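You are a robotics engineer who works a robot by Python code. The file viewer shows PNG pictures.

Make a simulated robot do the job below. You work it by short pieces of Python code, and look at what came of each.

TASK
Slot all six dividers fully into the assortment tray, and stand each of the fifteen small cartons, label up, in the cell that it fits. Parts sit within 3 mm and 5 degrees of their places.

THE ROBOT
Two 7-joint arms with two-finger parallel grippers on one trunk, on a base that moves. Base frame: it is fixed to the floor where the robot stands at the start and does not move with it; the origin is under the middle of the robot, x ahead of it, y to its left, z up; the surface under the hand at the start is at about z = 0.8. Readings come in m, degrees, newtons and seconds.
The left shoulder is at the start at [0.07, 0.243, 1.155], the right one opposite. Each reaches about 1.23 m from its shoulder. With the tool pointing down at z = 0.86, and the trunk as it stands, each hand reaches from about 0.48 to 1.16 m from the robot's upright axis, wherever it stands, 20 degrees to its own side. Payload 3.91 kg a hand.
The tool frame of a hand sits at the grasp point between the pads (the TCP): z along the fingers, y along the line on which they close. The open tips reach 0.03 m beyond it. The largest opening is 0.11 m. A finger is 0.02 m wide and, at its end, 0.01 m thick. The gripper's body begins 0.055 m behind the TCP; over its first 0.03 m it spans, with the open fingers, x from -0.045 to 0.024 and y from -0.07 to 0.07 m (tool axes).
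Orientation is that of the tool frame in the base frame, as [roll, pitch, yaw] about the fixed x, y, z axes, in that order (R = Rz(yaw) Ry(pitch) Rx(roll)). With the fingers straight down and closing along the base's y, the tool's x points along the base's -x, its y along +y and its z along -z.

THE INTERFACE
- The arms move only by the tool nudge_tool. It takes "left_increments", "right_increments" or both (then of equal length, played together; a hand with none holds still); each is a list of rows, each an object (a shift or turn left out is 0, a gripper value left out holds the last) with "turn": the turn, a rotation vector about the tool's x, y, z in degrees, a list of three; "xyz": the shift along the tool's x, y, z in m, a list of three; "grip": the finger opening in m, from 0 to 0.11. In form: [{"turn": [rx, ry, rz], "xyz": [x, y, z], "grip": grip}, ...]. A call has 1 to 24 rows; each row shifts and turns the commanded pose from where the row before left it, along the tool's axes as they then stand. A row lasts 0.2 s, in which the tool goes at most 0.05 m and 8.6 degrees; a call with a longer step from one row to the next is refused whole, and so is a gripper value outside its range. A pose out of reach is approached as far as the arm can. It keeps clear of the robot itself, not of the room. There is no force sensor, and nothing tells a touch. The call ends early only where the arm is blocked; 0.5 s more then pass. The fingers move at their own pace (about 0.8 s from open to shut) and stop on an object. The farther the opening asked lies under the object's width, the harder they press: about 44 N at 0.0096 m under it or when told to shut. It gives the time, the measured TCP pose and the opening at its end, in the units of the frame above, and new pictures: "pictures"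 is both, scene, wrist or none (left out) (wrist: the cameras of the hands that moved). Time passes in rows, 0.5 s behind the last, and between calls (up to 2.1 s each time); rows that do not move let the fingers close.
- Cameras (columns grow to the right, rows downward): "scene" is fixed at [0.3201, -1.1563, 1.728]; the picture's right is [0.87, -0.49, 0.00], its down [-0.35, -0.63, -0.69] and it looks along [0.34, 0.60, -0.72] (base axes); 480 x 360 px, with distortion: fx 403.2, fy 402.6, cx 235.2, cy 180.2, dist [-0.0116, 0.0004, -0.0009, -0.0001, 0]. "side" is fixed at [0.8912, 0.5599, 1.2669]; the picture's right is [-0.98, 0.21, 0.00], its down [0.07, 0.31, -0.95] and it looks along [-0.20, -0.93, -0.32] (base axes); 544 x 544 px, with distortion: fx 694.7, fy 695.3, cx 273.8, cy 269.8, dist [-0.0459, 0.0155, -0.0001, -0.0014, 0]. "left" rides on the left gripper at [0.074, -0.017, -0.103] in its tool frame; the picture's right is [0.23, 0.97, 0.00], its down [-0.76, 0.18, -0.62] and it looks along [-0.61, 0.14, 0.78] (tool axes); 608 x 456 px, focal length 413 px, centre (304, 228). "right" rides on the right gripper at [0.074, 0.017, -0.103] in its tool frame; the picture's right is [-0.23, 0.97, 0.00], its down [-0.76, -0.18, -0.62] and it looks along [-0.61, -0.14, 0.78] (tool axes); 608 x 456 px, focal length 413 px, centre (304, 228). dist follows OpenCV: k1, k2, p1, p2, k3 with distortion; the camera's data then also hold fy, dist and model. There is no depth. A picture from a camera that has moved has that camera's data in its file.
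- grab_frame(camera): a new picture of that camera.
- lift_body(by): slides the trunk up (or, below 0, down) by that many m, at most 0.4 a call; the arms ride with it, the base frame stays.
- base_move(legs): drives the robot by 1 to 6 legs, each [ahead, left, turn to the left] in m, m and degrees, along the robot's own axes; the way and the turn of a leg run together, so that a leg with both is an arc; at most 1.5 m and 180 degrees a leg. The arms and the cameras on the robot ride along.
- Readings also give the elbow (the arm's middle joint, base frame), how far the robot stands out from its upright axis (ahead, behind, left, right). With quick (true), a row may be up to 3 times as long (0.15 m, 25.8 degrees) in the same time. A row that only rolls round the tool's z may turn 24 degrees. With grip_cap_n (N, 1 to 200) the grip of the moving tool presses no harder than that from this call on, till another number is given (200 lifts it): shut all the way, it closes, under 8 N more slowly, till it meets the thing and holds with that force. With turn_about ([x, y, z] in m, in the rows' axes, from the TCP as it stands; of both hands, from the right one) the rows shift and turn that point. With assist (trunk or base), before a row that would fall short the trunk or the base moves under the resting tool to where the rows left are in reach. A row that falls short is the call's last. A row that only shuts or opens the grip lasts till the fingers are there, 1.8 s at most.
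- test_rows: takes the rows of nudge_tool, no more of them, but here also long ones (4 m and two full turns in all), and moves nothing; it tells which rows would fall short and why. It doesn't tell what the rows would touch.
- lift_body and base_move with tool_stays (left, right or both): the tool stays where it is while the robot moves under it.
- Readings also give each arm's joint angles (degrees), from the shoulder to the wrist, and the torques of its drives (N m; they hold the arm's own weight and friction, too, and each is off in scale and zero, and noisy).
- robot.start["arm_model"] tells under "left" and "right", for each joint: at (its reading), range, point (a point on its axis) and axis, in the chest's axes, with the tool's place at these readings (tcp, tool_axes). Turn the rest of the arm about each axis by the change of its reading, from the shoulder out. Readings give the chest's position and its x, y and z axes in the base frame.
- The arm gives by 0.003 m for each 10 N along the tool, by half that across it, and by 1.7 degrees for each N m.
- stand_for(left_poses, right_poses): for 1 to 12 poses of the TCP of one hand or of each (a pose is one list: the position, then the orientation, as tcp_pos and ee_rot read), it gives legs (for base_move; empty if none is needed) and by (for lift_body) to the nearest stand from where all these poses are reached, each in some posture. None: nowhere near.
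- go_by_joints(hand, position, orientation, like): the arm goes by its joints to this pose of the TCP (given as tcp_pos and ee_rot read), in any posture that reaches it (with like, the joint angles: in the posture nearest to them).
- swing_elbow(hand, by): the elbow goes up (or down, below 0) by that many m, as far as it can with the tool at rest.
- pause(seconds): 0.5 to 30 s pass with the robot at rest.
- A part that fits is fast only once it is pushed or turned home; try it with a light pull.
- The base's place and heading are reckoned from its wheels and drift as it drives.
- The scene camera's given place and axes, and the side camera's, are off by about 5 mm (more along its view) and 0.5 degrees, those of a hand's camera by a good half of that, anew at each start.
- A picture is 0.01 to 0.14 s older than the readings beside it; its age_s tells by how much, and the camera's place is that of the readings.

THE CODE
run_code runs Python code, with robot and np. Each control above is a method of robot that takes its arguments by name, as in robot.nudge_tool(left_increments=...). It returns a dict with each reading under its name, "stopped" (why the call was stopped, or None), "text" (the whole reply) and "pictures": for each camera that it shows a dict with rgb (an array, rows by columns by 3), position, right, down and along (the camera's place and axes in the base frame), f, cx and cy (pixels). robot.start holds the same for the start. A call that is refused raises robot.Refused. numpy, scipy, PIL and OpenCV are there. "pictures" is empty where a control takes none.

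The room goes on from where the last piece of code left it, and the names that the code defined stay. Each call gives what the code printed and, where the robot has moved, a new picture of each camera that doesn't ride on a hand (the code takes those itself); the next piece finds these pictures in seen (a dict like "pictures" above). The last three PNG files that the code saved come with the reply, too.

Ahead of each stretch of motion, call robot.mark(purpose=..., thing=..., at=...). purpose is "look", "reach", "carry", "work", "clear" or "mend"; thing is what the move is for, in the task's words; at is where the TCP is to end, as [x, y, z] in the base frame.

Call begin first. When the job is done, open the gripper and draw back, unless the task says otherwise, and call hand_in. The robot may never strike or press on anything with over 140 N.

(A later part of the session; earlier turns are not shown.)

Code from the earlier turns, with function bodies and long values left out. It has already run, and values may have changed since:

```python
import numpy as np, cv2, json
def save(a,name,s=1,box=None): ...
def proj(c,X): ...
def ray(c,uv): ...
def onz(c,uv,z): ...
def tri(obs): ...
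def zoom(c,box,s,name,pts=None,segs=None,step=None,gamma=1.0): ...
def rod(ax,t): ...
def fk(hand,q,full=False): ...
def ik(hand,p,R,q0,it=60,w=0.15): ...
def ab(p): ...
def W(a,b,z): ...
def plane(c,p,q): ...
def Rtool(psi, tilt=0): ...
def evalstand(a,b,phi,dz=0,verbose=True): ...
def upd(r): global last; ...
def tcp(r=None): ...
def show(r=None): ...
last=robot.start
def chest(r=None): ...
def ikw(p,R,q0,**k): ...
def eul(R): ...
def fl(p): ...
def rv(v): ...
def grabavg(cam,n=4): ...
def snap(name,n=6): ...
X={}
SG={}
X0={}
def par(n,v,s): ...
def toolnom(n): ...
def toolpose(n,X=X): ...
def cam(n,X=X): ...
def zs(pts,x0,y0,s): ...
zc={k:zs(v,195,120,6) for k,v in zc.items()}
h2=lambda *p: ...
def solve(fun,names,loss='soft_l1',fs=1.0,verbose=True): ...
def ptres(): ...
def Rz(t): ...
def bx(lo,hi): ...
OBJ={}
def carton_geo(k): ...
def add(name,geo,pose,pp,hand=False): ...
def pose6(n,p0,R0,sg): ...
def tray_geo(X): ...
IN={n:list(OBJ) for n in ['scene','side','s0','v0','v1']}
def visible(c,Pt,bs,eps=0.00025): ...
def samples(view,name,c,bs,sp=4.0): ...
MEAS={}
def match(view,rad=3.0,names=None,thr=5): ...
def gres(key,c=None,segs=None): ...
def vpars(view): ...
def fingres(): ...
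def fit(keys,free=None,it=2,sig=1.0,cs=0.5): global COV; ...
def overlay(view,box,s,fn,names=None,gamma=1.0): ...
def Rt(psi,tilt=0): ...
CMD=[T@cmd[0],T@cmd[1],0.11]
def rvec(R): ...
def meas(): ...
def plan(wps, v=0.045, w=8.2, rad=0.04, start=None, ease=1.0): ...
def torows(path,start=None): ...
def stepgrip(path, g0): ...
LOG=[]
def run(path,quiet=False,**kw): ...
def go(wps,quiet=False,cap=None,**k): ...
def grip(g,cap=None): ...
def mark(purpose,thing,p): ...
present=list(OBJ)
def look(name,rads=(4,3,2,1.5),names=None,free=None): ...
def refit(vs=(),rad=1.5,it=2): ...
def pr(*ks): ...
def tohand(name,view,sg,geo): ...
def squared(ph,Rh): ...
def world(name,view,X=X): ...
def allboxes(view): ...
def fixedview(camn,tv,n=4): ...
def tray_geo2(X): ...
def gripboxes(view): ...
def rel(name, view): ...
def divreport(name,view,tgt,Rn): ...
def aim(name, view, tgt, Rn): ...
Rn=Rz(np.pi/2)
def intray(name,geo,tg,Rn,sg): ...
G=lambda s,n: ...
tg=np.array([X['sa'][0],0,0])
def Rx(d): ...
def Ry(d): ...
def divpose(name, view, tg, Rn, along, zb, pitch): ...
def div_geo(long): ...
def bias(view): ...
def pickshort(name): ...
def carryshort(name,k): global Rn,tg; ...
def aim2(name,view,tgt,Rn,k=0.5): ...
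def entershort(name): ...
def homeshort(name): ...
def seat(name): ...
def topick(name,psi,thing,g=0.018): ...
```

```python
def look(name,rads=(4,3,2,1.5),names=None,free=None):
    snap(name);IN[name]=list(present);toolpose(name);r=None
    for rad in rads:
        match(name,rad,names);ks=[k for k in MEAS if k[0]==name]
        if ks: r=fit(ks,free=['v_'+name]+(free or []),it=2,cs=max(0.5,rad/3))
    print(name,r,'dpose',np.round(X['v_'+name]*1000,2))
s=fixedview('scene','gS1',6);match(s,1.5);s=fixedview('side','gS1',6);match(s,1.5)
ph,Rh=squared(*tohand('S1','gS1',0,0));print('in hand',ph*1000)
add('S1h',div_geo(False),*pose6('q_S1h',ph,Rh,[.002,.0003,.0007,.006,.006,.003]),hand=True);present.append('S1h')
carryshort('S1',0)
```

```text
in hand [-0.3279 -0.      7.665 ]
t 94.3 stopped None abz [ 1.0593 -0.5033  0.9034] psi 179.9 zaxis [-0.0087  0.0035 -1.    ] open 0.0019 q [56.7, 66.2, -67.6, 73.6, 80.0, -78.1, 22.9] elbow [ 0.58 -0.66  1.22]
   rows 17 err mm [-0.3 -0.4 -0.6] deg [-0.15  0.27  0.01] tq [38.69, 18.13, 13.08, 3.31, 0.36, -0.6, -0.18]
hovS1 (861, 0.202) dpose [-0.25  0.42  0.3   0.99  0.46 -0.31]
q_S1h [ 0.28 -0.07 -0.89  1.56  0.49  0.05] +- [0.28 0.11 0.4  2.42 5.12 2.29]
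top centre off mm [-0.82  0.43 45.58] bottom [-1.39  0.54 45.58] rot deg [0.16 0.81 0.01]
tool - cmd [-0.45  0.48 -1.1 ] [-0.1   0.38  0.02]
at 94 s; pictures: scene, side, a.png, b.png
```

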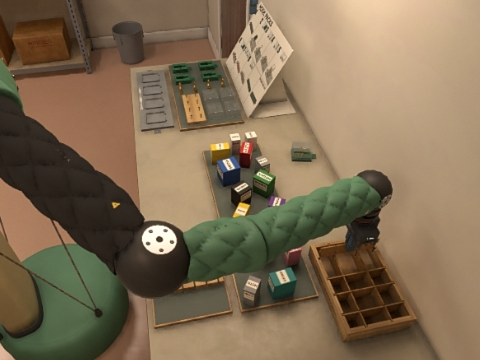

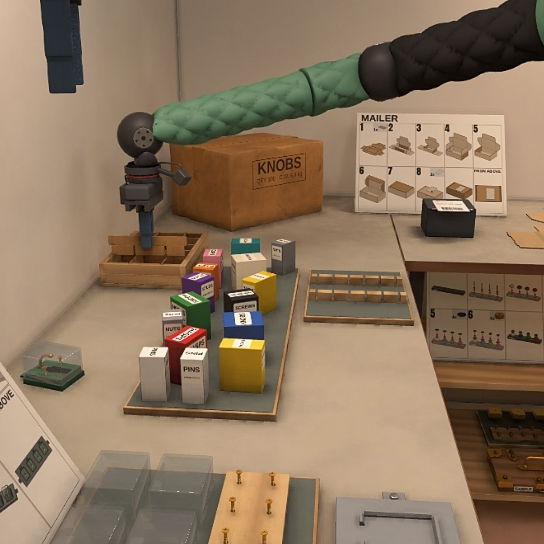

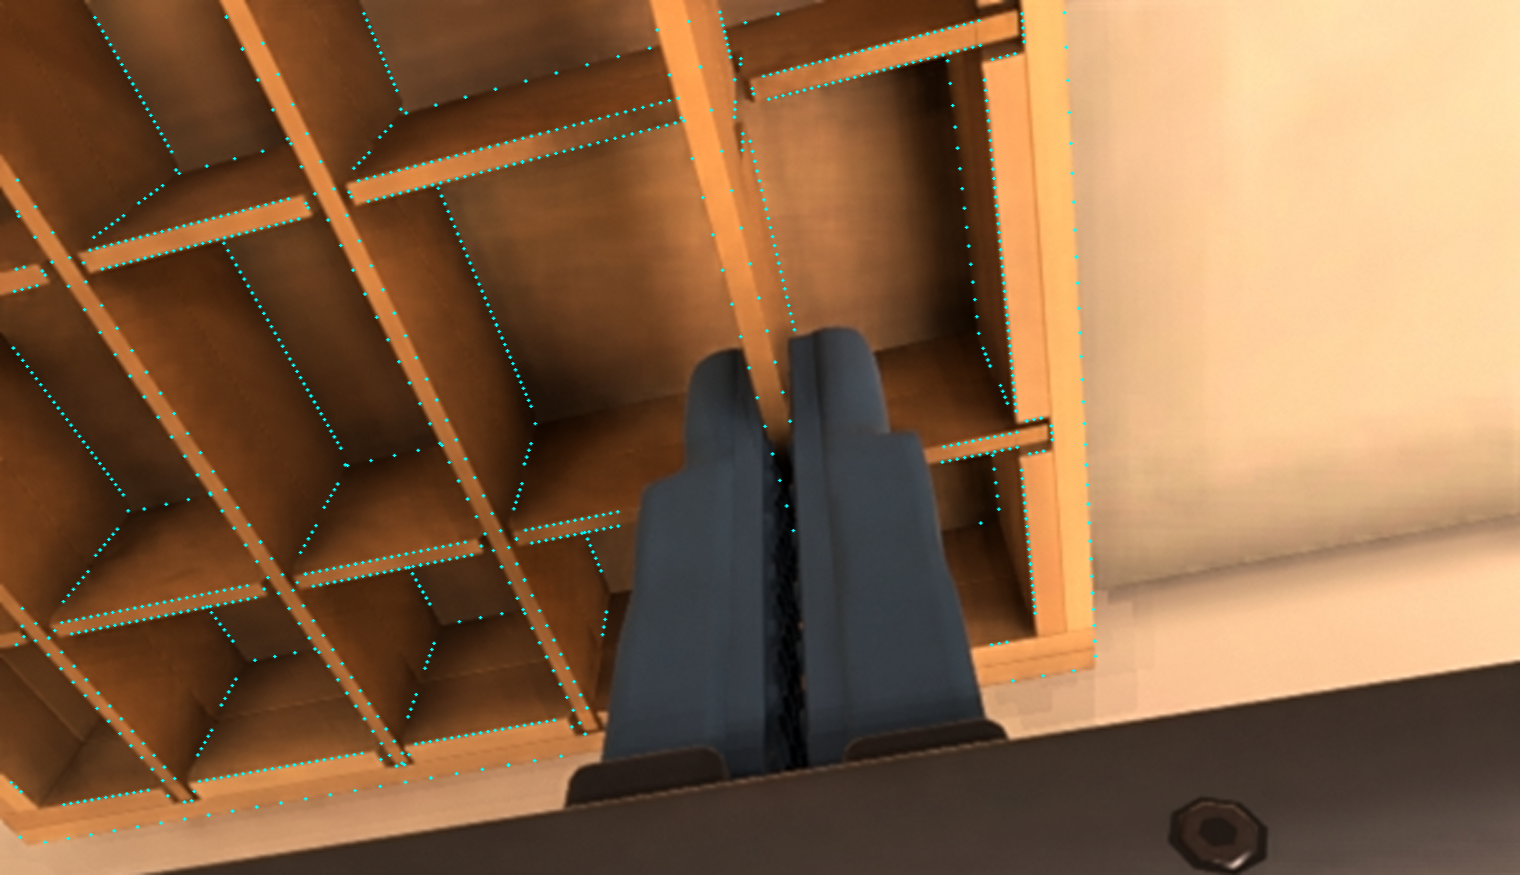

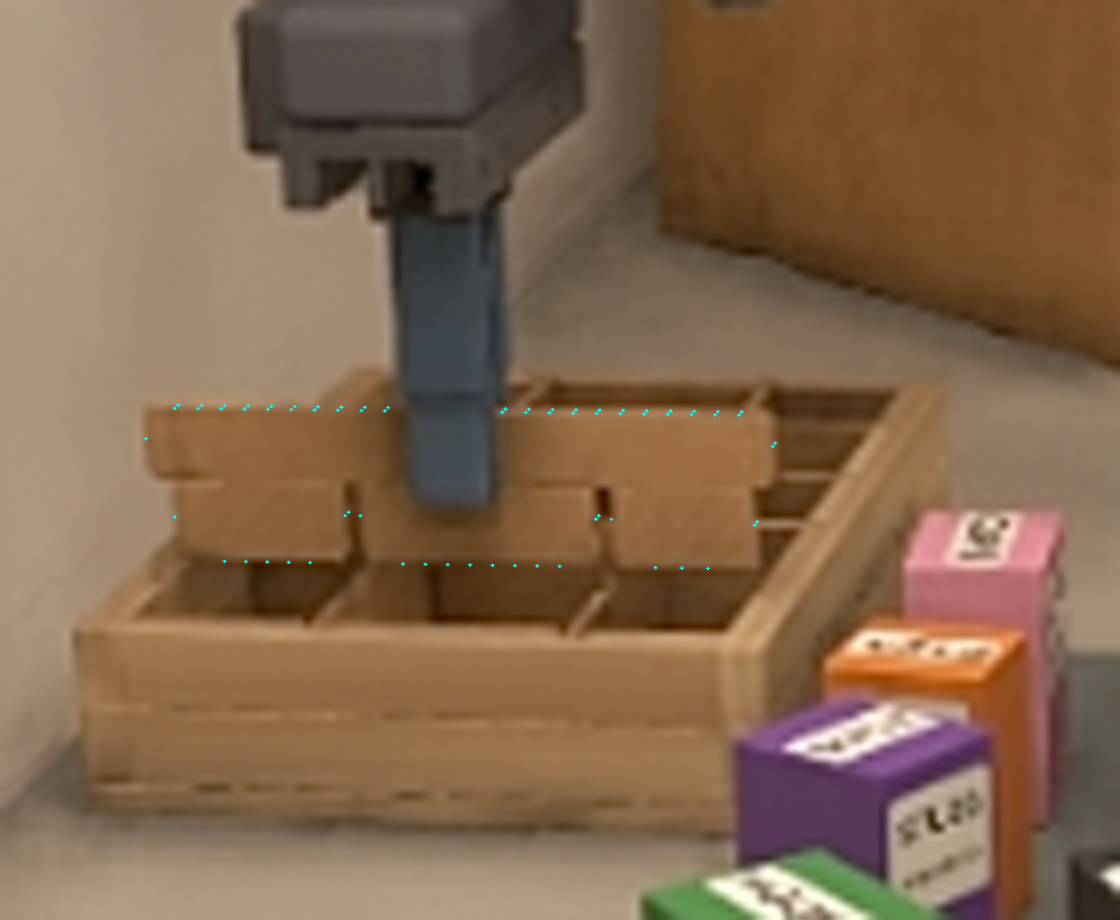

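```python
assert entershort('S1')
assert homeshort('S1')
refit(['hovS1','inS1','homeS1']);pr('mount','fing','tp','td','sa','sb','dd','zm','ch')
t_=X['dd'][1];A,B=X['td'][:2]
ae=np.r_[-A-t_/2,X['sa'],A+t_/2];be=np.r_[B+t_/2,X['sb'],-B-t_/2]
CA=(ae[1:]+ae[:-1])/2;WA=np.diff(ae)-t_;CB=(be[1:]+be[:-1])/2;WB=-np.diff(be)-t_
print('rows',CA*1000,WA*1000);print('cols',CB*1000,WB*1000)
for k in zc: print(k,X['m_'+k][:2],round(np.degrees(X['m_'+k][2]),1),np.round(X['d_'+k]*1000,1),np.round(COV['d_'+k]*1000,1),np.round(X['h_'+k]*1000,2))
from scipy.optimize import linear_sum_assignment
ks=list(zc);cells=[(i,j) for i in range(3) for j in range(5)]
for cl in (0.003,0.004):
    C=np.array([[min(np.sum((X['d_'+k]+cl-[WA[i],WB[j]])**2),np.sum((X['d_'+k][::-1]+cl-[WA[i],WB[j]])**2)) for i,j in cells] for k in ks])
    r,c=linear_sum_assignment(C)
    for a,b in zip(r,c): i,j=cells[b];print(cl,ks[a],cells[b],np.round([WA[i]*1000,WB[j]*1000],1),np.round(X['d_'+ks[a]]*1000,1),np.round(np.sqrt(np.sort(C[a])[:2])*1000,1))
```

```text
t 95.6 stopped None abz [ 1.059  -0.5019  0.8848] psi 180.0 zaxis [ 0.0017  0.0035 -1.    ] open 0.0019 q [55.6, 65.8, -67.6, 73.0, 79.5, -76.4, 22.8] elbow [ 0.58 -0.66  1.2 ]
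   rows 5 err mm [-1.2  1.2 -2.8] deg [0.06 0.3  0.11] tq [38.23, 18.41, 12.48, 2.88, 0.17, -0.32, 0.02]
inS1 (849, 0.193) dpose [ 0.2  -0.66  1.15 -0.56  0.47 -0.85]
top centre off mm [-0.78 -0.27 28.9 ] bottom [-0.93 -0.23 28.9 ] rot deg [0.06 0.23 0.06]
tool - cmd [-0.98 -0.03 -1.45] [0.01 0.41 0.07]
t 97.3 stopped None abz [ 1.0597 -0.5031  0.8571] psi 179.9 zaxis [ 0.0052  0.0035 -1.    ] open 0.0019 q [55.5, 64.8, -69.8, 71.1, 80.0, -73.9, 22.2] elbow [ 0.59 -0.65  1.2 ]
   rows 6 err mm [-0.8 -0.2  1.6] deg [0.11 0.12 0.04] tq [35.16, 16.48, 10.38, 1.78, -0.04, -0.22, -0.08]
homeS1 (688, 0.197) dpose [-0.21  0.34  0.33  0.17  0.41  0.05]
top centre off mm [-0.26  0.22 -0.39] bottom [-0.33  0.29 -0.38] rot deg [0.09 0.1  0.04]
tool - cmd [-0.74  0.2   1.39] [0.1  0.3  0.07]
refit (24667, 0.17)
mount [-2.6  -4.66  4.92 -6.26  0.    3.45] +- [0.11 0.09 0.29 0.39 0.44 0.47]
fing [ 9.53 27.96  0.4 ] +- [0.19 0.46 0.17]
tp [1059.89 -580.96  850.36   -1.84] +- [0.12 0.12 0.29 0.59]
td [ 74.47 112.52  11.03  46.78   6.95] +- [0.05 0.07 0.03 0.29 0.3 ]
sa [-35.8   28.09] +- [0.06 0.05]
sb [ 78.02  17.9  -26.08 -78.12] +- [0.06 0.05 0.04 0.06]
dd [39.62  3.02  5.61  3.89] +- [0.07 0.01 0.08 0.03]
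zm [813.21] +- [0.31]
ch [64.79] +- [0.18]
rows [-55.8896  -3.854   52.0356] [37.1697 60.8691 44.8777]
cols [ 96.0214  47.9582  -4.0919 -52.1023 -96.0737] [32.9891 57.1049 40.9628 49.0256 32.8846]
white1 [ 0.9214 -0.0144] 3.3 [33.4 30.5] [0.4 1.1] [-0.08]
white2 [ 0.8676 -0.0147] 89.3 [34.5 29.1] [1.1 0.4] [-0.21]
yel1 [ 0.8096 -0.0508] -2.3 [57.5 31. ] [0.4 1. ] [0.04]
red [ 0.891 -0.074] 67.4 [53.4 33.5] [0.8 0.6] [0.06]
gray1 [ 0.9263 -0.145 ] -74.3 [43.2 27.8] [1.4 0.6] [0.07]
blue [ 0.8199 -0.1392] 10.3 [56.9 52.2] [0.3 1.1] [0.1]
green [ 0.9143 -0.2125] -48.0 [52.6 41.7] [0.7 0.5] [0.06]
black [ 0.8366 -0.2414] 27.1 [44.1 41.4] [0.4 0.3] [0.12]
purple [ 0.9215 -0.3181] -29.5 [41.3 36.5] [0.3 0.4] [0.12]
yel2 [ 0.8169 -0.3282] 56.4 [58.6 29.9] [0.3 0.1] [0.01]
orange [ 0.9192 -0.3784] -9.0 [37.2 33.6] [0.2 0.2] [-0.07]
cream [ 0.8492 -0.4391] 20.2 [58.1 46.1] [0.2 0.1] [-0.06]
pink [ 0.9206 -0.4631] -86.5 [45.8 33.6] [0.1 0.3] [-0.03]
teal [ 0.8685 -0.5494] 5.5 [57.6 37.3] [0.2 0.2] [0.01]
gray2 [ 0.7904 -0.5535] 53.3 [41.3 29.5] [0.2 0.2] [-0.15]
0.003 white1 (0, 0) [37.2 33. ] [33.4 30.5] [0.9 1. ]
0.003 white2 (0, 4) [37.2 32.9] [34.5 29.1] [0.8 0.9]
0.003 yel1 (1, 0) [60.9 33. ] [57.5 31. ] [1.1 1.2]
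0.003 red (0, 1) [37.2 57.1] [53.4 33.5] [1.  5.7]
0.003 gray1 (2, 4) [44.9 32.9] [43.2 27.8] [2.5 2.6]
0.003 blue (1, 1) [60.9 57.1] [56.9 52.2] [2.1 6.3]
0.003 green (2, 1) [44.9 57.1] [52.6 41.7] [1.5 6.5]
0.003 black (2, 3) [44.9 49. ] [44.1 41.4] [2.  4.1]
0.003 purple (2, 2) [44.9 41. ] [41.3 36.5] [1.5 4.1]
0.003 yel2 (1, 4) [60.9 32.9] [58.6 29.9] [0.8 0.8]
0.003 orange (0, 2) [37.2 41. ] [37.2 33.6] [1.  4.7]
0.003 cream (1, 3) [60.9 49. ] [58.1 46.1] [0.2 5.8]
0.003 pink (0, 3) [37.2 49. ] [45.8 33.6] [0.6 5.3]
0.003 teal (1, 2) [60.9 41. ] [57.6 37.3] [0.7 4.7]
0.003 gray2 (2, 0) [44.9 33. ] [41.3 29.5] [0.7 0.7]
0.004 white1 (0, 0) [37.2 33. ] [33.4 30.5] [1.5 1.7]
0.004 white2 (0, 4) [37.2 32.9] [34.5 29.1] [1.3 1.3]
0.004 yel1 (1, 0) [60.9 33. ] [57.5 31. ] [2.2 2.3]
0.004 red (0, 1) [37.2 57.1] [53.4 33.5] [0.4 4.9]
0.004 gray1 (2, 4) [44.9 32.9] [43.2 27.8] [2.6 2.6]
0.004 blue (1, 1) [60.9 57.1] [56.9 52.2] [0.9 7.2]
0.004 green (2, 1) [44.9 57.1] [52.6 41.7] [1.  5.3]
0.004 black (2, 3) [44.9 49. ] [44.1 41.4] [1.1 5.5]
0.004 purple (2, 2) [44.9 41. ] [41.3 36.5] [0.6 5. ]
0.004 yel2 (1, 4) [60.9 32.9] [58.6 29.9] [2. 2.]
0.004 orange (0, 2) [37.2 41. ] [37.2 33.6] [0.5 5. ]
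0.004 cream (1, 3) [60.9 49. ] [58.1 46.1] [1.6 7.1]
0.004 pink (0, 3) [37.2 49. ] [45.8 33.6] [0.9 6. ]
0.004 teal (1, 2) [60.9 41. ] [57.6 37.3] [0.8 5.8]
0.004 gray2 (2, 0) [44.9 33. ] [41.3 29.5] [0.7 0.8]
at 97 s; pictures: scene, side, c.png
```

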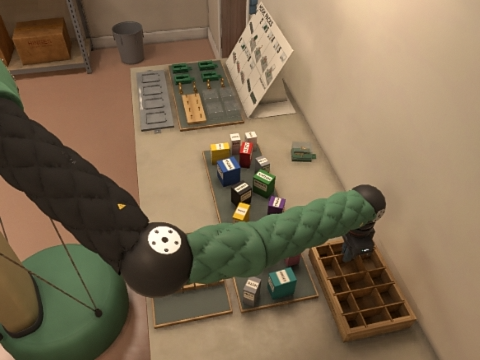

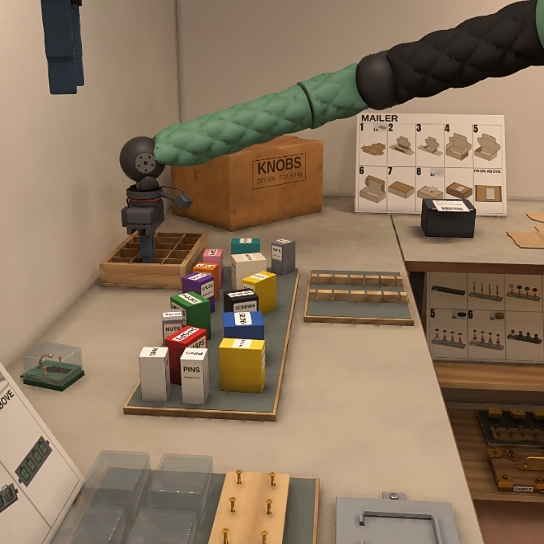

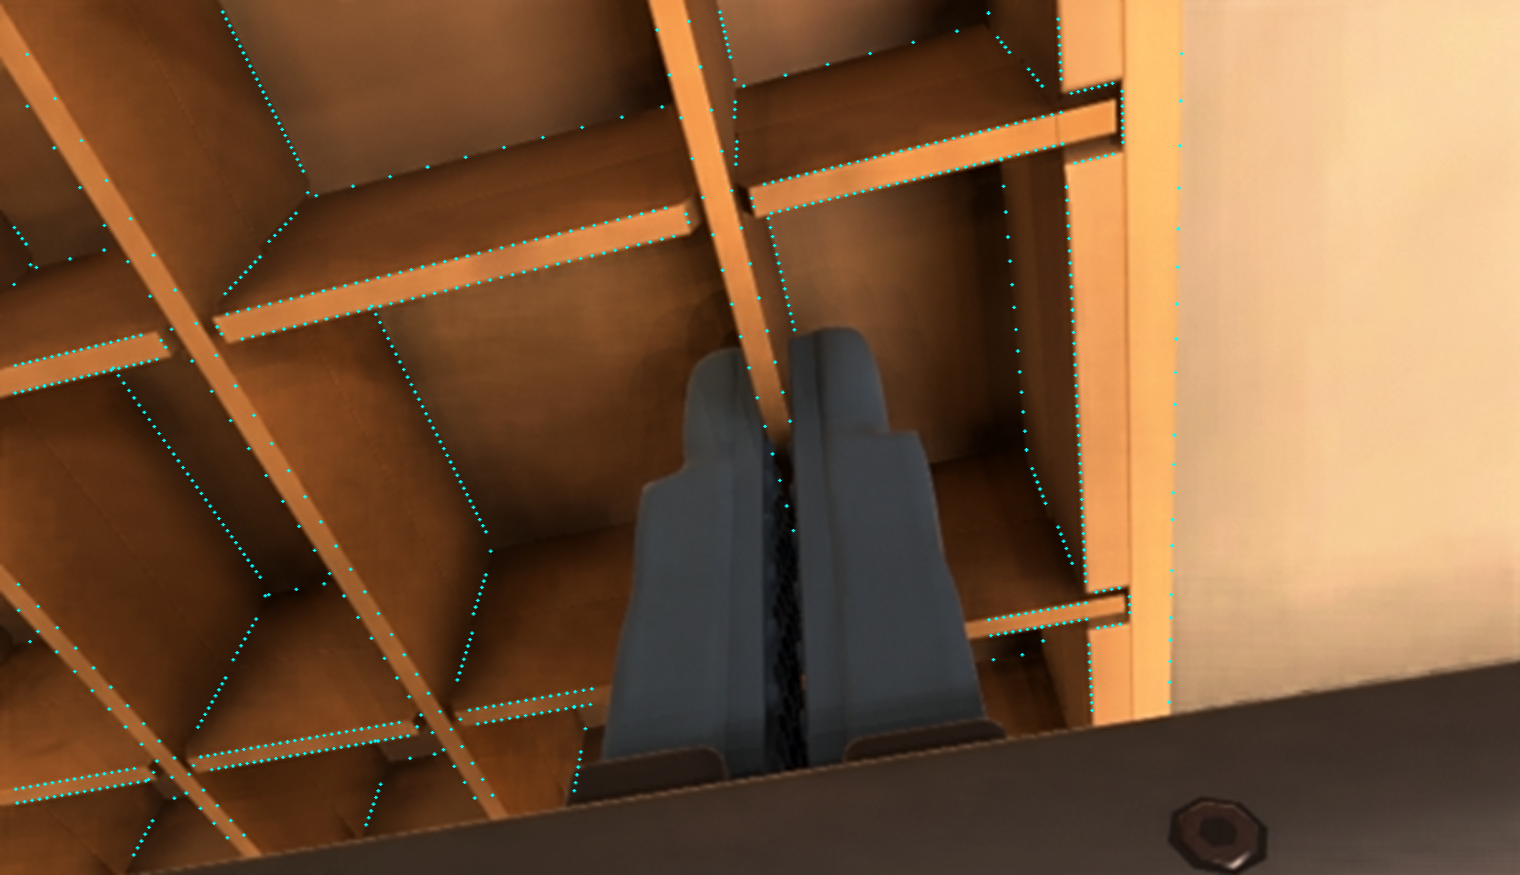

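```python
seat('S1')
print(onz(cam('v4'),zs([(1184,20),(1170,690)],0,0,2.5),0.8036),onz(cam('hovS1'),zs([(1115,589),(1510,517)],0,0,2.5),0.8036),onz(cam('hovS4'),zs([(10,775),(600,668)],0,0,2.5),0.8036))
CELL={'white1':(0,0),'white2':(0,4),'yel1':(1,0),'yel2':(1,4),'gray1':(2,0),'gray2':(2,4),'red':(0,1),'orange':(0,2),'pink':(0,3),'blue':(1,1),'teal':(1,2),'cream':(1,3),'green':(2,1),'purple':(2,2),'black':(2,3)}
SW={}
for k,(i,j) in CELL.items():
    d=np.array([WA[i],WB[j]])-0.0035
    SW[k]=np.sum((X['d_'+k]-d)**2)>np.sum((X['d_'+k][::-1]-d)**2)   # True: local x is the b size
    X0['d_'+k]=d[::-1].copy() if SW[k] else d.copy();SG['d_'+k][:]=0.0005
refit(['scene','side','scene_gS1','side_gS1','v0'],it=2)
def rectpts(c,y,w,l,n=12):
    t=np.linspace(-1,1,n);P_=np.r_[np.c_[t,t*0+1],np.c_[t,t*0-1],np.c_[t*0+1,t],np.c_[t*0-1,t]]*[w/2,l/2]
    return P_@Rz(y)[:2,:2].T+c
def sdist(P_,k):
    m=X['m_'+k];q=np.abs((P_-m[:2])@Rz(m[2])[:2,:2])-X['d_'+k]/2
    return (np.linalg.norm(np.maximum(q,0),axis=1)+np.minimum(q.max(1),0)).min()
def graspinfo(k,axis):
    m=X['m_'+k];ya=m[2]+(np.pi/2 if SW[k] else 0);da,db=X['d_'+k][::-1] if SW[k] else X['d_'+k]
    return (ya,db) if axis=='b' else (ya+np.pi/2,da)   # direction of tool x, width
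def room(k,axis,others,mg=0.005):
    yx,w=graspinfo(k,axis);n=np.array([-np.sin(yx),np.cos(yx)])
    P_=np.concatenate([rectpts(X['m_'+k][:2]+s*n*(w/2+mg+0.0055),yx,0.021,0.011) for s in(-1,1)])
    return sorted([(round(sdist(P_,o)*1000,1),o) for o in others if o!=k])[:2]
for k in CELL: print(k,np.round(X['d_'+k]*1000,1),'b:',round(np.degrees(graspinfo(k,'b')[0])%180),room(k,'b',CELL),' a:',room(k,'a',CELL))
```

```text
[[ 1.1699 -0.5711  0.8036]
 [ 1.171  -0.758   0.8036]] [[ 1.1681 -0.4418  0.8036]
 [ 1.1676 -0.3506  0.8036]] [[ 1.1688 -0.9114  0.8036]
 [ 1.168  -0.7311  0.8036]]
refit (24655, 0.169)
white1 [33.6 29.6] b: 3 [(np.float64(7.5), 'red'), (np.float64(27.6), 'white2')]  a: [(np.float64(5.8), 'white2'), (np.float64(16.4), 'red')]
white2 [33.8 29.3] b: 89 [(np.float64(5.7), 'white1'), (np.float64(12.2), 'yel1')]  a: [(np.float64(5.6), 'red'), (np.float64(17.9), 'yel1')]
yel1 [57.5 29.8] b: 177 [(np.float64(29.2), 'blue'), (np.float64(31.5), 'white2')]  a: [(np.float64(10.7), 'white2'), (np.float64(21.7), 'red')]
yel2 [58.3 29.9] b: 56 [(np.float64(43.4), 'black'), (np.float64(47.8), 'purple')]  a: [(np.float64(16.4), 'black'), (np.float64(51.8), 'purple')]
gray1 [41.5 29. ] b: 105 [(np.float64(18.2), 'green'), (np.float64(35.7), 'red')]  a: [(np.float64(7.1), 'green'), (np.float64(12.2), 'red')]
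gray2 [41.3 29.5] b: 53 [(np.float64(19.5), 'teal'), (np.float64(79.5), 'cream')]  a: [(np.float64(17.6), 'teal'), (np.float64(53.8), 'cream')]
red [53.5 33.6] b: 157 [(np.float64(3.2), 'white1'), (np.float64(14.1), 'white2')]  a: [(np.float64(19.5), 'yel1'), (np.float64(20.2), 'white2')]
orange [37.2 33.6] b: 81 [(np.float64(28.4), 'cream'), (np.float64(30.7), 'purple')]  a: [(np.float64(2.8), 'purple'), (np.float64(27.5), 'pink')]
pink [45.8 33.6] b: 3 [(np.float64(26.4), 'orange'), (np.float64(27.7), 'cream')]  a: [(np.float64(4.8), 'cream'), (np.float64(52.8), 'teal')]
blue [57.  53.5] b: 10 [(np.float64(28.5), 'yel1'), (np.float64(35.1), 'black')]  a: [(np.float64(27.3), 'red'), (np.float64(42.4), 'gray1')]
teal [57.6 37.3] b: 6 [(np.float64(40.0), 'pink'), (np.float64(45.3), 'gray2')]  a: [(np.float64(8.6), 'gray2'), (np.float64(48.0), 'pink')]
cream [58.  46.1] b: 20 [(np.float64(31.7), 'pink'), (np.float64(46.9), 'yel2')]  a: [(np.float64(10.8), 'pink'), (np.float64(24.1), 'orange')]
green [53.4 41.5] b: 42 [(np.float64(21.0), 'gray1'), (np.float64(37.4), 'blue')]  a: [(np.float64(15.3), 'gray1'), (np.float64(21.5), 'black')]
purple [41.3 36.9] b: 150 [(np.float64(7.2), 'orange'), (np.float64(39.1), 'green')]  a: [(np.float64(21.0), 'orange'), (np.float64(39.3), 'yel2')]
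black [44.7 41.3] b: 117 [(np.float64(16.9), 'green'), (np.float64(30.5), 'yel2')]  a: [(np.float64(27.3), 'yel2'), (np.float64(39.2), 'blue')]
at 97 s; pictures: none, as the robot has not moved
```

```python
NAME={'white1':'white PINS carton','white2':'white PINS carton','yel1':'yellow TACKS carton','yel2':'yellow TACKS carton','gray1':'grey NUTS carton','gray2':'grey NUTS carton','red':'red carton','orange':'orange EYES carton','pink':'pink CLIPS carton','blue':'blue carton','teal':'teal HINGES carton','cream':'cream CATCHES carton','green':'green HOOKS carton','purple':'purple STUDS carton','black':'black SCREWS carton'}
ST={'prev':'short divider','rel':0.018}
def curpsi(): return np.degrees(np.arctan2(CMD[1][1,0],CMD[1][0,0]))%360
def localfit(k,v):
    ks=[q for q in MEAS if q[0]==v or (q[1]==k)]
    fit(ks,free=['v_'+v,'m_'+k,'d_'+k],it=2)
def grasppose(k,axis,depth,psi0,xoff):
    yx,w=graspinfo(k,axis);psi=np.degrees(yx);psi=psi+180*round((psi0-psi)/180)
    p=OBJ[k]['pose'](X)[0];R=Rt(psi)
    return p+[0,0,0.028-depth]+R[:,0]*xoff,R,w,psi
def reach(k,axis,depth=0.018,psi0=180,xoff=0,pre=False):
    pg,R,w,psi=grasppose(k,axis,depth,psi0,xoff);p0=CMD[0].copy();go_=w+0.012
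    ST.update(k=k,axis=axis,depth=depth,w=w)
    mark('clear',ST['prev'],[p0[0],p0[1],0.955]);grip(ST['rel'])
    mark('reach',NAME[k],pg)
    end=pg+[0,0,depth+0.02] if pre else pg
    go([dict(p=[p0[0],p0[1],0.955],r=0.03),dict(p=[pg[0],pg[1],0.96],R=R,g=go_,r=0.028 if not pre else 0.02),dict(p=end,v=0.024)],quiet=True)
    if pre:
        v='pre'+k;look(v,rads=(5,4,3,2),names=[n for n in present if n!=k])
        for rad in(8,6,4,3,2,1.5):
            match(v,rad,[k]);fit([q for q in MEAS if q[0]==v],free=['v_'+v,'m_'+k],cs=max(.5,rad/3))
        pg2,R,w,psi=grasppose(k,axis,depth,psi0,xoff);print('moved by',(pg2-pg)*1000,psi,'res',np.median(np.abs(gres((v,k)))))
        overlay(v,(0,0,608,350),2,'c.png')
        assert np.linalg.norm(pg2-pg)<0.005 and np.median(np.abs(gres((v,k))))<0.6
        pg=pg2;bp,bR=bias(v);pg=pg-0.5*bp
        go([dict(p=pg+[0,0,depth+0.006],R=R,v=0.012,r=0.005),dict(p=pg,v=0.02)],quiet=True)
    v='g'+k;look(v,rads=(5,4,3,2,1.5));ph,Rh=tohand(k,v,0,0);print('carton in tool',ph*1000,'res',np.median(np.abs(gres((v,k)))))
    if not pre: overlay(v,(0,0,608,350),2,'c.png')
    assert abs(ph[1])<0.004
    grip(0.0,cap=20);print('width',w,'opening',last['right_opening']);assert w-0.0045<last['right_opening']<w+0.0015
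    # squared by the pads
    z=Rh[:,2].copy();z[1]=0;z/=np.linalg.norm(z);j=int(abs(Rh[1,1])>abs(Rh[1,0]));e=np.array([0,np.sign(Rh[1,j]),0])
    Rq=np.stack([np.cross(e,z),e,z],1) if j==1 else np.stack([e,np.cross(z,e),z],1)
    add(k+'h',carton_geo(k),*pose6('q_'+k+'h',ph*[1,0,1],Rq,[.0015,.0003,.0007,.005,.006,.004]),hand=True)
    present[present.index(k)]=k+'h'
def ctarget(k,psi):
    i,j=CELL[k];Rh=OBJ[k+'h']['pose'](X)[1];R=Rt(psi)@Rh;y=np.arctan2(R[1,0],R[0,0]);n=int(round(y/(np.pi/2)))
    assert (n%2==1)==bool(SW[k])
    hc=X['ch'][0]+X['h_'+k][0];D=X['td'][3]-X['td'][4]
    return np.array([CA[i],CB[j],hc-D]),Rz(n*np.pi/2),D
def creport(k,v):
    p,R=rel(k+'h',v);hc=X['ch'][0];b=p-R[:,2]*hc-(tg-[0,0,hc]);d=np.degrees(rvec(R@Rn.T))
    print(k,'top off',np.round((p-tg)*1000,1),'bottom off',np.round(b*1000,1),'rot',np.round(d,2),'tool-cmd',np.round(bias(v)[0]*1000,1));return p-tg,b,d
def carry(psi=180):
    global tg,Rn,D_
    k=ST['k'];h=k+'h';tg,Rn,D_=ctarget(k,psi);p0=CMD[0].copy()
    pw,Rw=aim2(h,'g'+k,tg+[0,0,D_+0.006],Rn,k=0);zt=0.92+X['ch'][0]+0.028-ST['depth']
    mark('carry',NAME[k],pw-[0,0,D_+0.006])
    go([dict(p=[p0[0],p0[1],zt],v=0.035,r=0.035),dict(p=[pw[0],pw[1],zt],R=Rw,r=0.028),dict(p=pw,v=0.022)],quiet=True)
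    v='hov'+k;look(v,free=['q_'+h],rads=(5,4,3,2,1.5));pr('q_'+h);creport(k,v);print('res',np.median(np.abs(gres((v,h)))),'opening',last['right_opening'])
    overlay(v,(0,0,608,350),2.2,'a.png',gamma=0.9)
def lower(end=-0.001,check=False):
    k=ST['k'];h=k+'h';v='hov'+k
    t,b,d=creport(k,v);assert np.abs(b[:2]).max()<0.004 and np.abs(d).max()<2 and np.median(np.abs(gres((v,h))))<0.6
    p,R=aim2(h,v,tg+[0,0,D_+0.002],Rn);pe=p-[0,0,D_+0.002-end]
    if check:
        go([dict(p=p,R=R,v=0.003,r=0.001),dict(p=p-[0,0,0.012],v=0.007)],quiet=True)
        v='in'+k;look(v);t,b,d=creport(k,v);assert abs(t[2]-(D_-0.010))<0.002
        pe,R=aim2(h,v,tg+[0,0,end],Rn);go([dict(p=pe,R=R,v=0.01)],quiet=True)
    else:
        go([dict(p=p,R=R,v=0.003,r=0.001),dict(p=p-[0,0,0.008],v=0.007,r=0),dict(p=pe,v=0.012)],quiet=True)
    v='home'+k;look(v,free=['q_'+h]);t,b,d=creport(k,v);pr('q_'+h)
    overlay(v,(0,0,608,350),2.2,'b.png',gamma=0.9)
    assert abs(t[2]-max(end,0))<0.002
    intray(k+'t',carton_geo(k),tg+[t[0],t[1],0],Rn,[.001,.001,.001,.005,.005,.02]);present[present.index(h)]=k+'t'
    ST.update(prev=NAME[k],rel=ST['w']+0.010)
reach('gray2','b',xoff=0.004);carry()
```

```text
t 98.5 stopped None abz [ 1.061  -0.5037  0.8554] psi 179.9 zaxis [ 0.0035  0.0035 -1.    ] open 0.0179 q [55.5, 64.6, -69.9, 70.9, 80.0, -73.8, 22.2] elbow [ 0.59 -0.65  1.2 ]
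   tq [37.47, 18.34, 12.94, 3.5, 0.11, -0.49, 0.0]
ggray2 (197, 0.775) dpose [-0.43 -0.    0.23 -0.14 -0.99 -1.4 ]
carton in tool [-4.6918 -0.862   9.117 ] res 0.825190764629976
t 103.5 stopped None abz [ 0.7871 -0.5572  0.8868] psi 233.4 zaxis [ 0.001   0.0014 -1.    ] open 0.0295 q [43.4, 93.4, -74.3, 109.3, 81.1, -59.7, -17.6] elbow [ 0.41 -0.77  1.34]
   tq [17.31, 26.3, 11.96, 1.86, 0.27, -0.52, -0.02]
width 0.02952944474339475 opening 0.0295
hovgray2 (513, 0.194) dpose [-1.15 -0.19 -0.27  0.27  0.72  0.36]
q_gray2h [ 0.72  0.01 -0.69  5.44 -3.64 -0.74] +- [0.2  0.09 0.31 2.55 2.62 3.17]
gray2 top off [-0.4 -0.  44.1] bottom off [-0.5 -0.4 44.1] rot [-0.31  0.06  0.2 ] tool-cmd [ 0.4 -0.1 -2.4]
res 0.42836795351774637 opening 0.0295
at 108 s; pictures: scene, side, c.png, a.png
```

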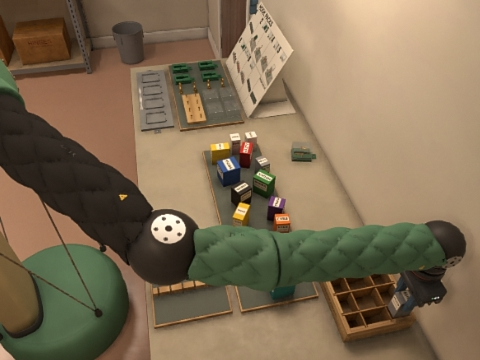

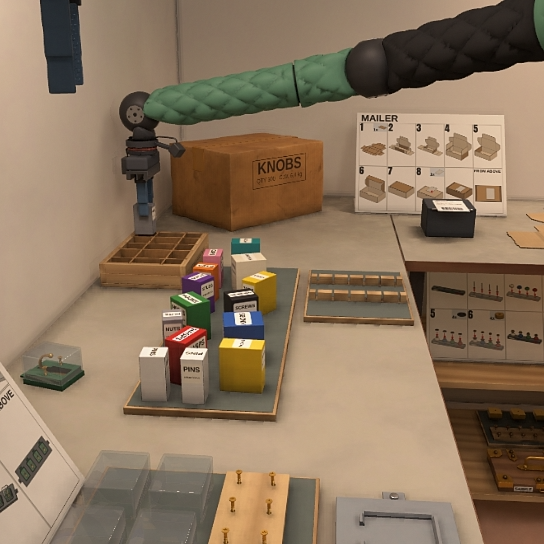

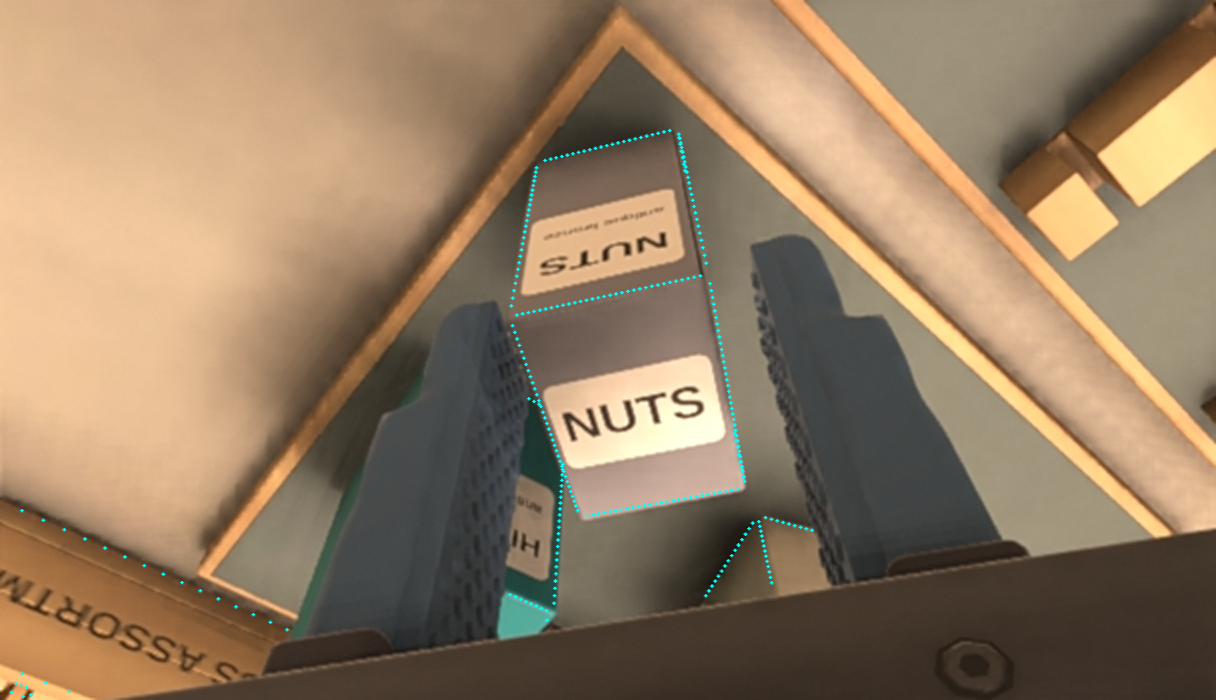

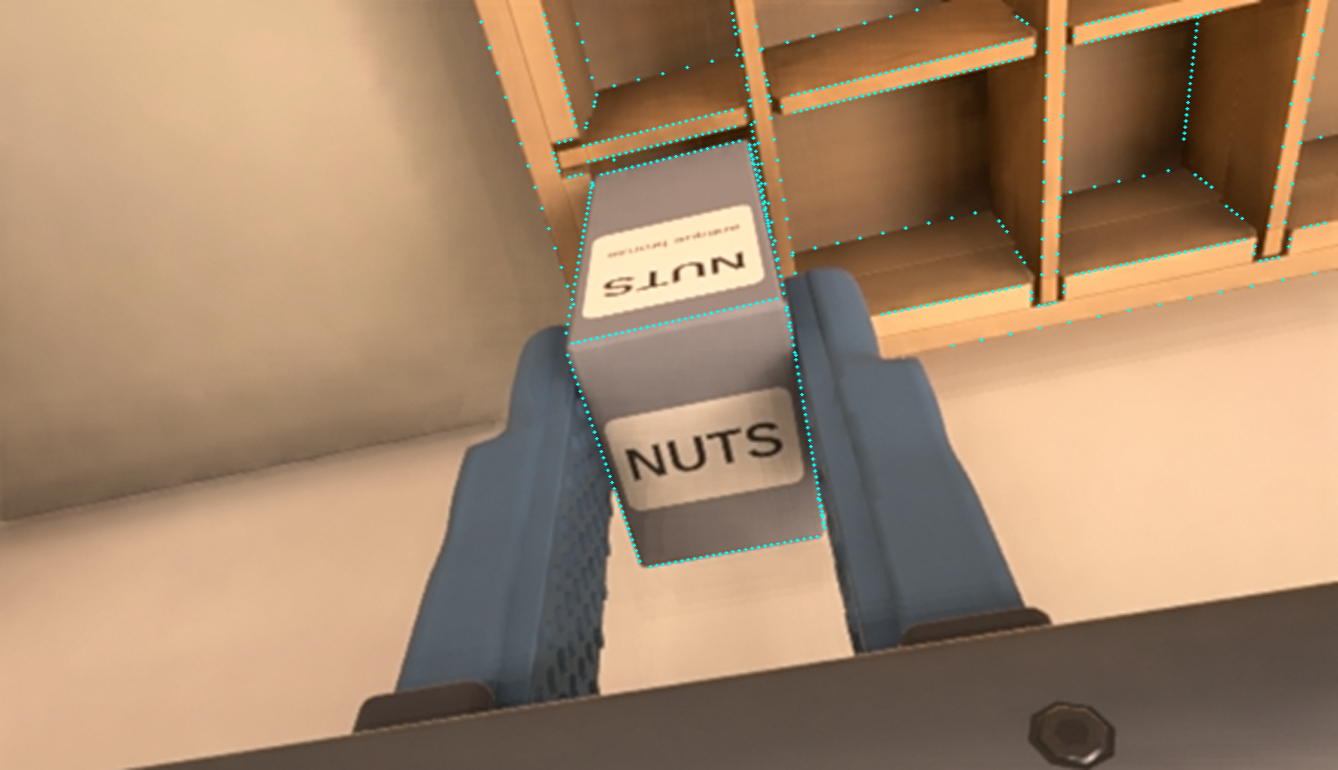

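```python
lower(check=True)
```

```text
gray2 top off [-0.4 -0.  44.1] bottom off [-0.5 -0.4 44.1] rot [-0.31  0.06  0.2 ] tool-cmd [ 0.4 -0.1 -2.4]
ingray2 (516, 0.22) dpose [-0.46 -0.27 -0.27  0.18  0.66 -0.27]
gray2 top off [-0.1  0.1 29. ] bottom off [-0.2 -0.2 29. ] rot [-0.27  0.06  0.21] tool-cmd [ 0.1  0.1 -2. ]
homegray2 (504, 0.232) dpose [-0.58 -0.16  0.03  0.88  0.44 -0.38]
gray2 top off [-0.5  1.1  1.3] bottom off [-0.3  1.8  1.3] rot [ 0.67 -0.23  0.21] tool-cmd [-0.4  0.9  1.1]
q_gray2h [ 0.8   0.24 -0.86 -2.75 -5.78  0.42] +- [0.21 0.08 0.31 3.96 4.59 2.86]
at 110 s; pictures: scene, side, b.png
```

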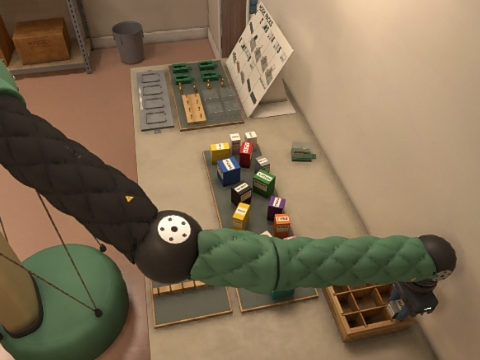

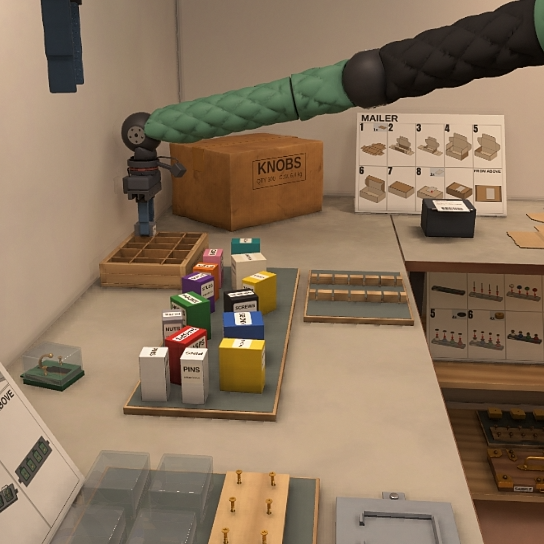

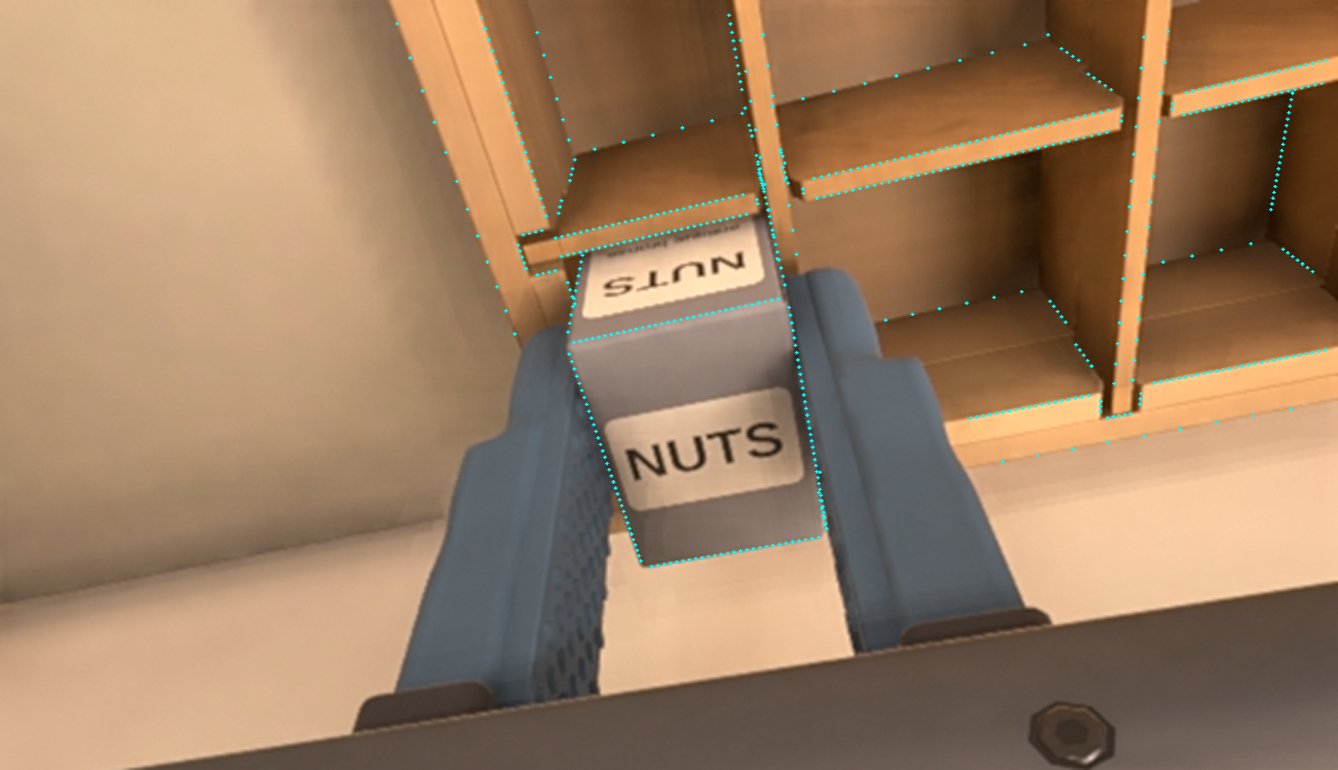

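```python
for l in LOG[-3:]: print(l[0],np.round((l[2]-l[1])*1000,1),l[4])
reach('yel2','b');carry();lower()
for l in LOG[-2:]: print(l[0],np.round((l[2]-l[1])*1000,1),l[4])
```

```text
107.5 [ 1.2  0.6 -1.6] [39.27, 18.34, 10.21, 2.65, 0.11, -0.41, -0.14]
108.7 [ 0.1  0.2 -2. ] [38.12, 18.71, 9.36, 2.56, 0.23, -0.45, -0.06]
110.0 [-0.6  0.5  1.5] [36.53, 16.81, 6.58, 1.96, 0.4, -0.64, -0.07]
t 111.0 stopped None abz [ 1.1069 -0.6769  0.8823] psi 179.6 zaxis [-0.0034  0.007  -1.    ] open 0.0394 q [58.4, 62.1, -65.4, 46.3, 82.7, -77.0, -0.8] elbow [ 0.61 -0.63  1.2 ]
   tq [40.14, 18.32, 9.14, 2.2, 0.17, -0.53, -0.15]
gyel2 (456, 0.487) dpose [ 0.58 -0.14  0.43  0.69  1.15 -0.48]
carton in tool [ 0.8205 -0.1433  7.9385] res 0.5167912052761255
t 116.5 stopped None abz [ 0.817  -0.3274  0.8882] psi 236.6 zaxis [-0.0024  0.0058 -1.    ] open 0.0296 q [49.0, 75.1, -72.0, 114.6, 71.1, -74.1, 1.0] elbow [ 0.52 -0.71  1.23]
   tq [25.89, 19.83, 10.99, 3.81, 0.05, -0.73, -0.02]
width 0.029912129427043216 opening 0.0296
hovyel2 (533, 0.191) dpose [-0.76 -0.43 -0.74 -0.27  0.52 -0.16]
q_yel2h [  0.49  -0.32   0.05 -13.88  -1.    -2.26] +- [0.24 0.11 0.6  2.42 3.69 2.74]
yel2 top off [ 0.1  0.3 43.6] bottom off [-0.   0.9 43.6] rot [0.59 0.13 0.33] tool-cmd [ 0.6  0.6 -2.2]
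res 0.447009318814571 opening 0.0
yel2 top off [ 0.1  0.3 43.6] bottom off [-0.   0.9 43.6] rot [0.59 0.13 0.33] tool-cmd [ 0.6  0.6 -2.2]
homeyel2 (491, 0.191) dpose [-0.56  0.13  0.35  0.26 -0.15  1.52]
yel2 top off [-0.9  0.9 -1.5] bottom off [-1.3  0.3 -1.5] rot [-0.53  0.35 -0.29] tool-cmd [ 0.1  0.6 -1.8]
q_yel2h [ 1.12  0.21 -0.09 -2.57 -0.38  1.02] +- [0.2  0.1  0.51 4.49 5.52 3.63]
120.3 [ 1.1  0.8 -0.7] [34.31, 21.69, 12.16, 2.17, 0.18, -0.36, -0.2]
121.9 [ 0.8 -0.4 -1.9] [35.1, 23.31, 11.53, 2.07, 0.01, -0.39, -0.11]
at 122 s; pictures: scene, side, c.png, a.png, b.png
```

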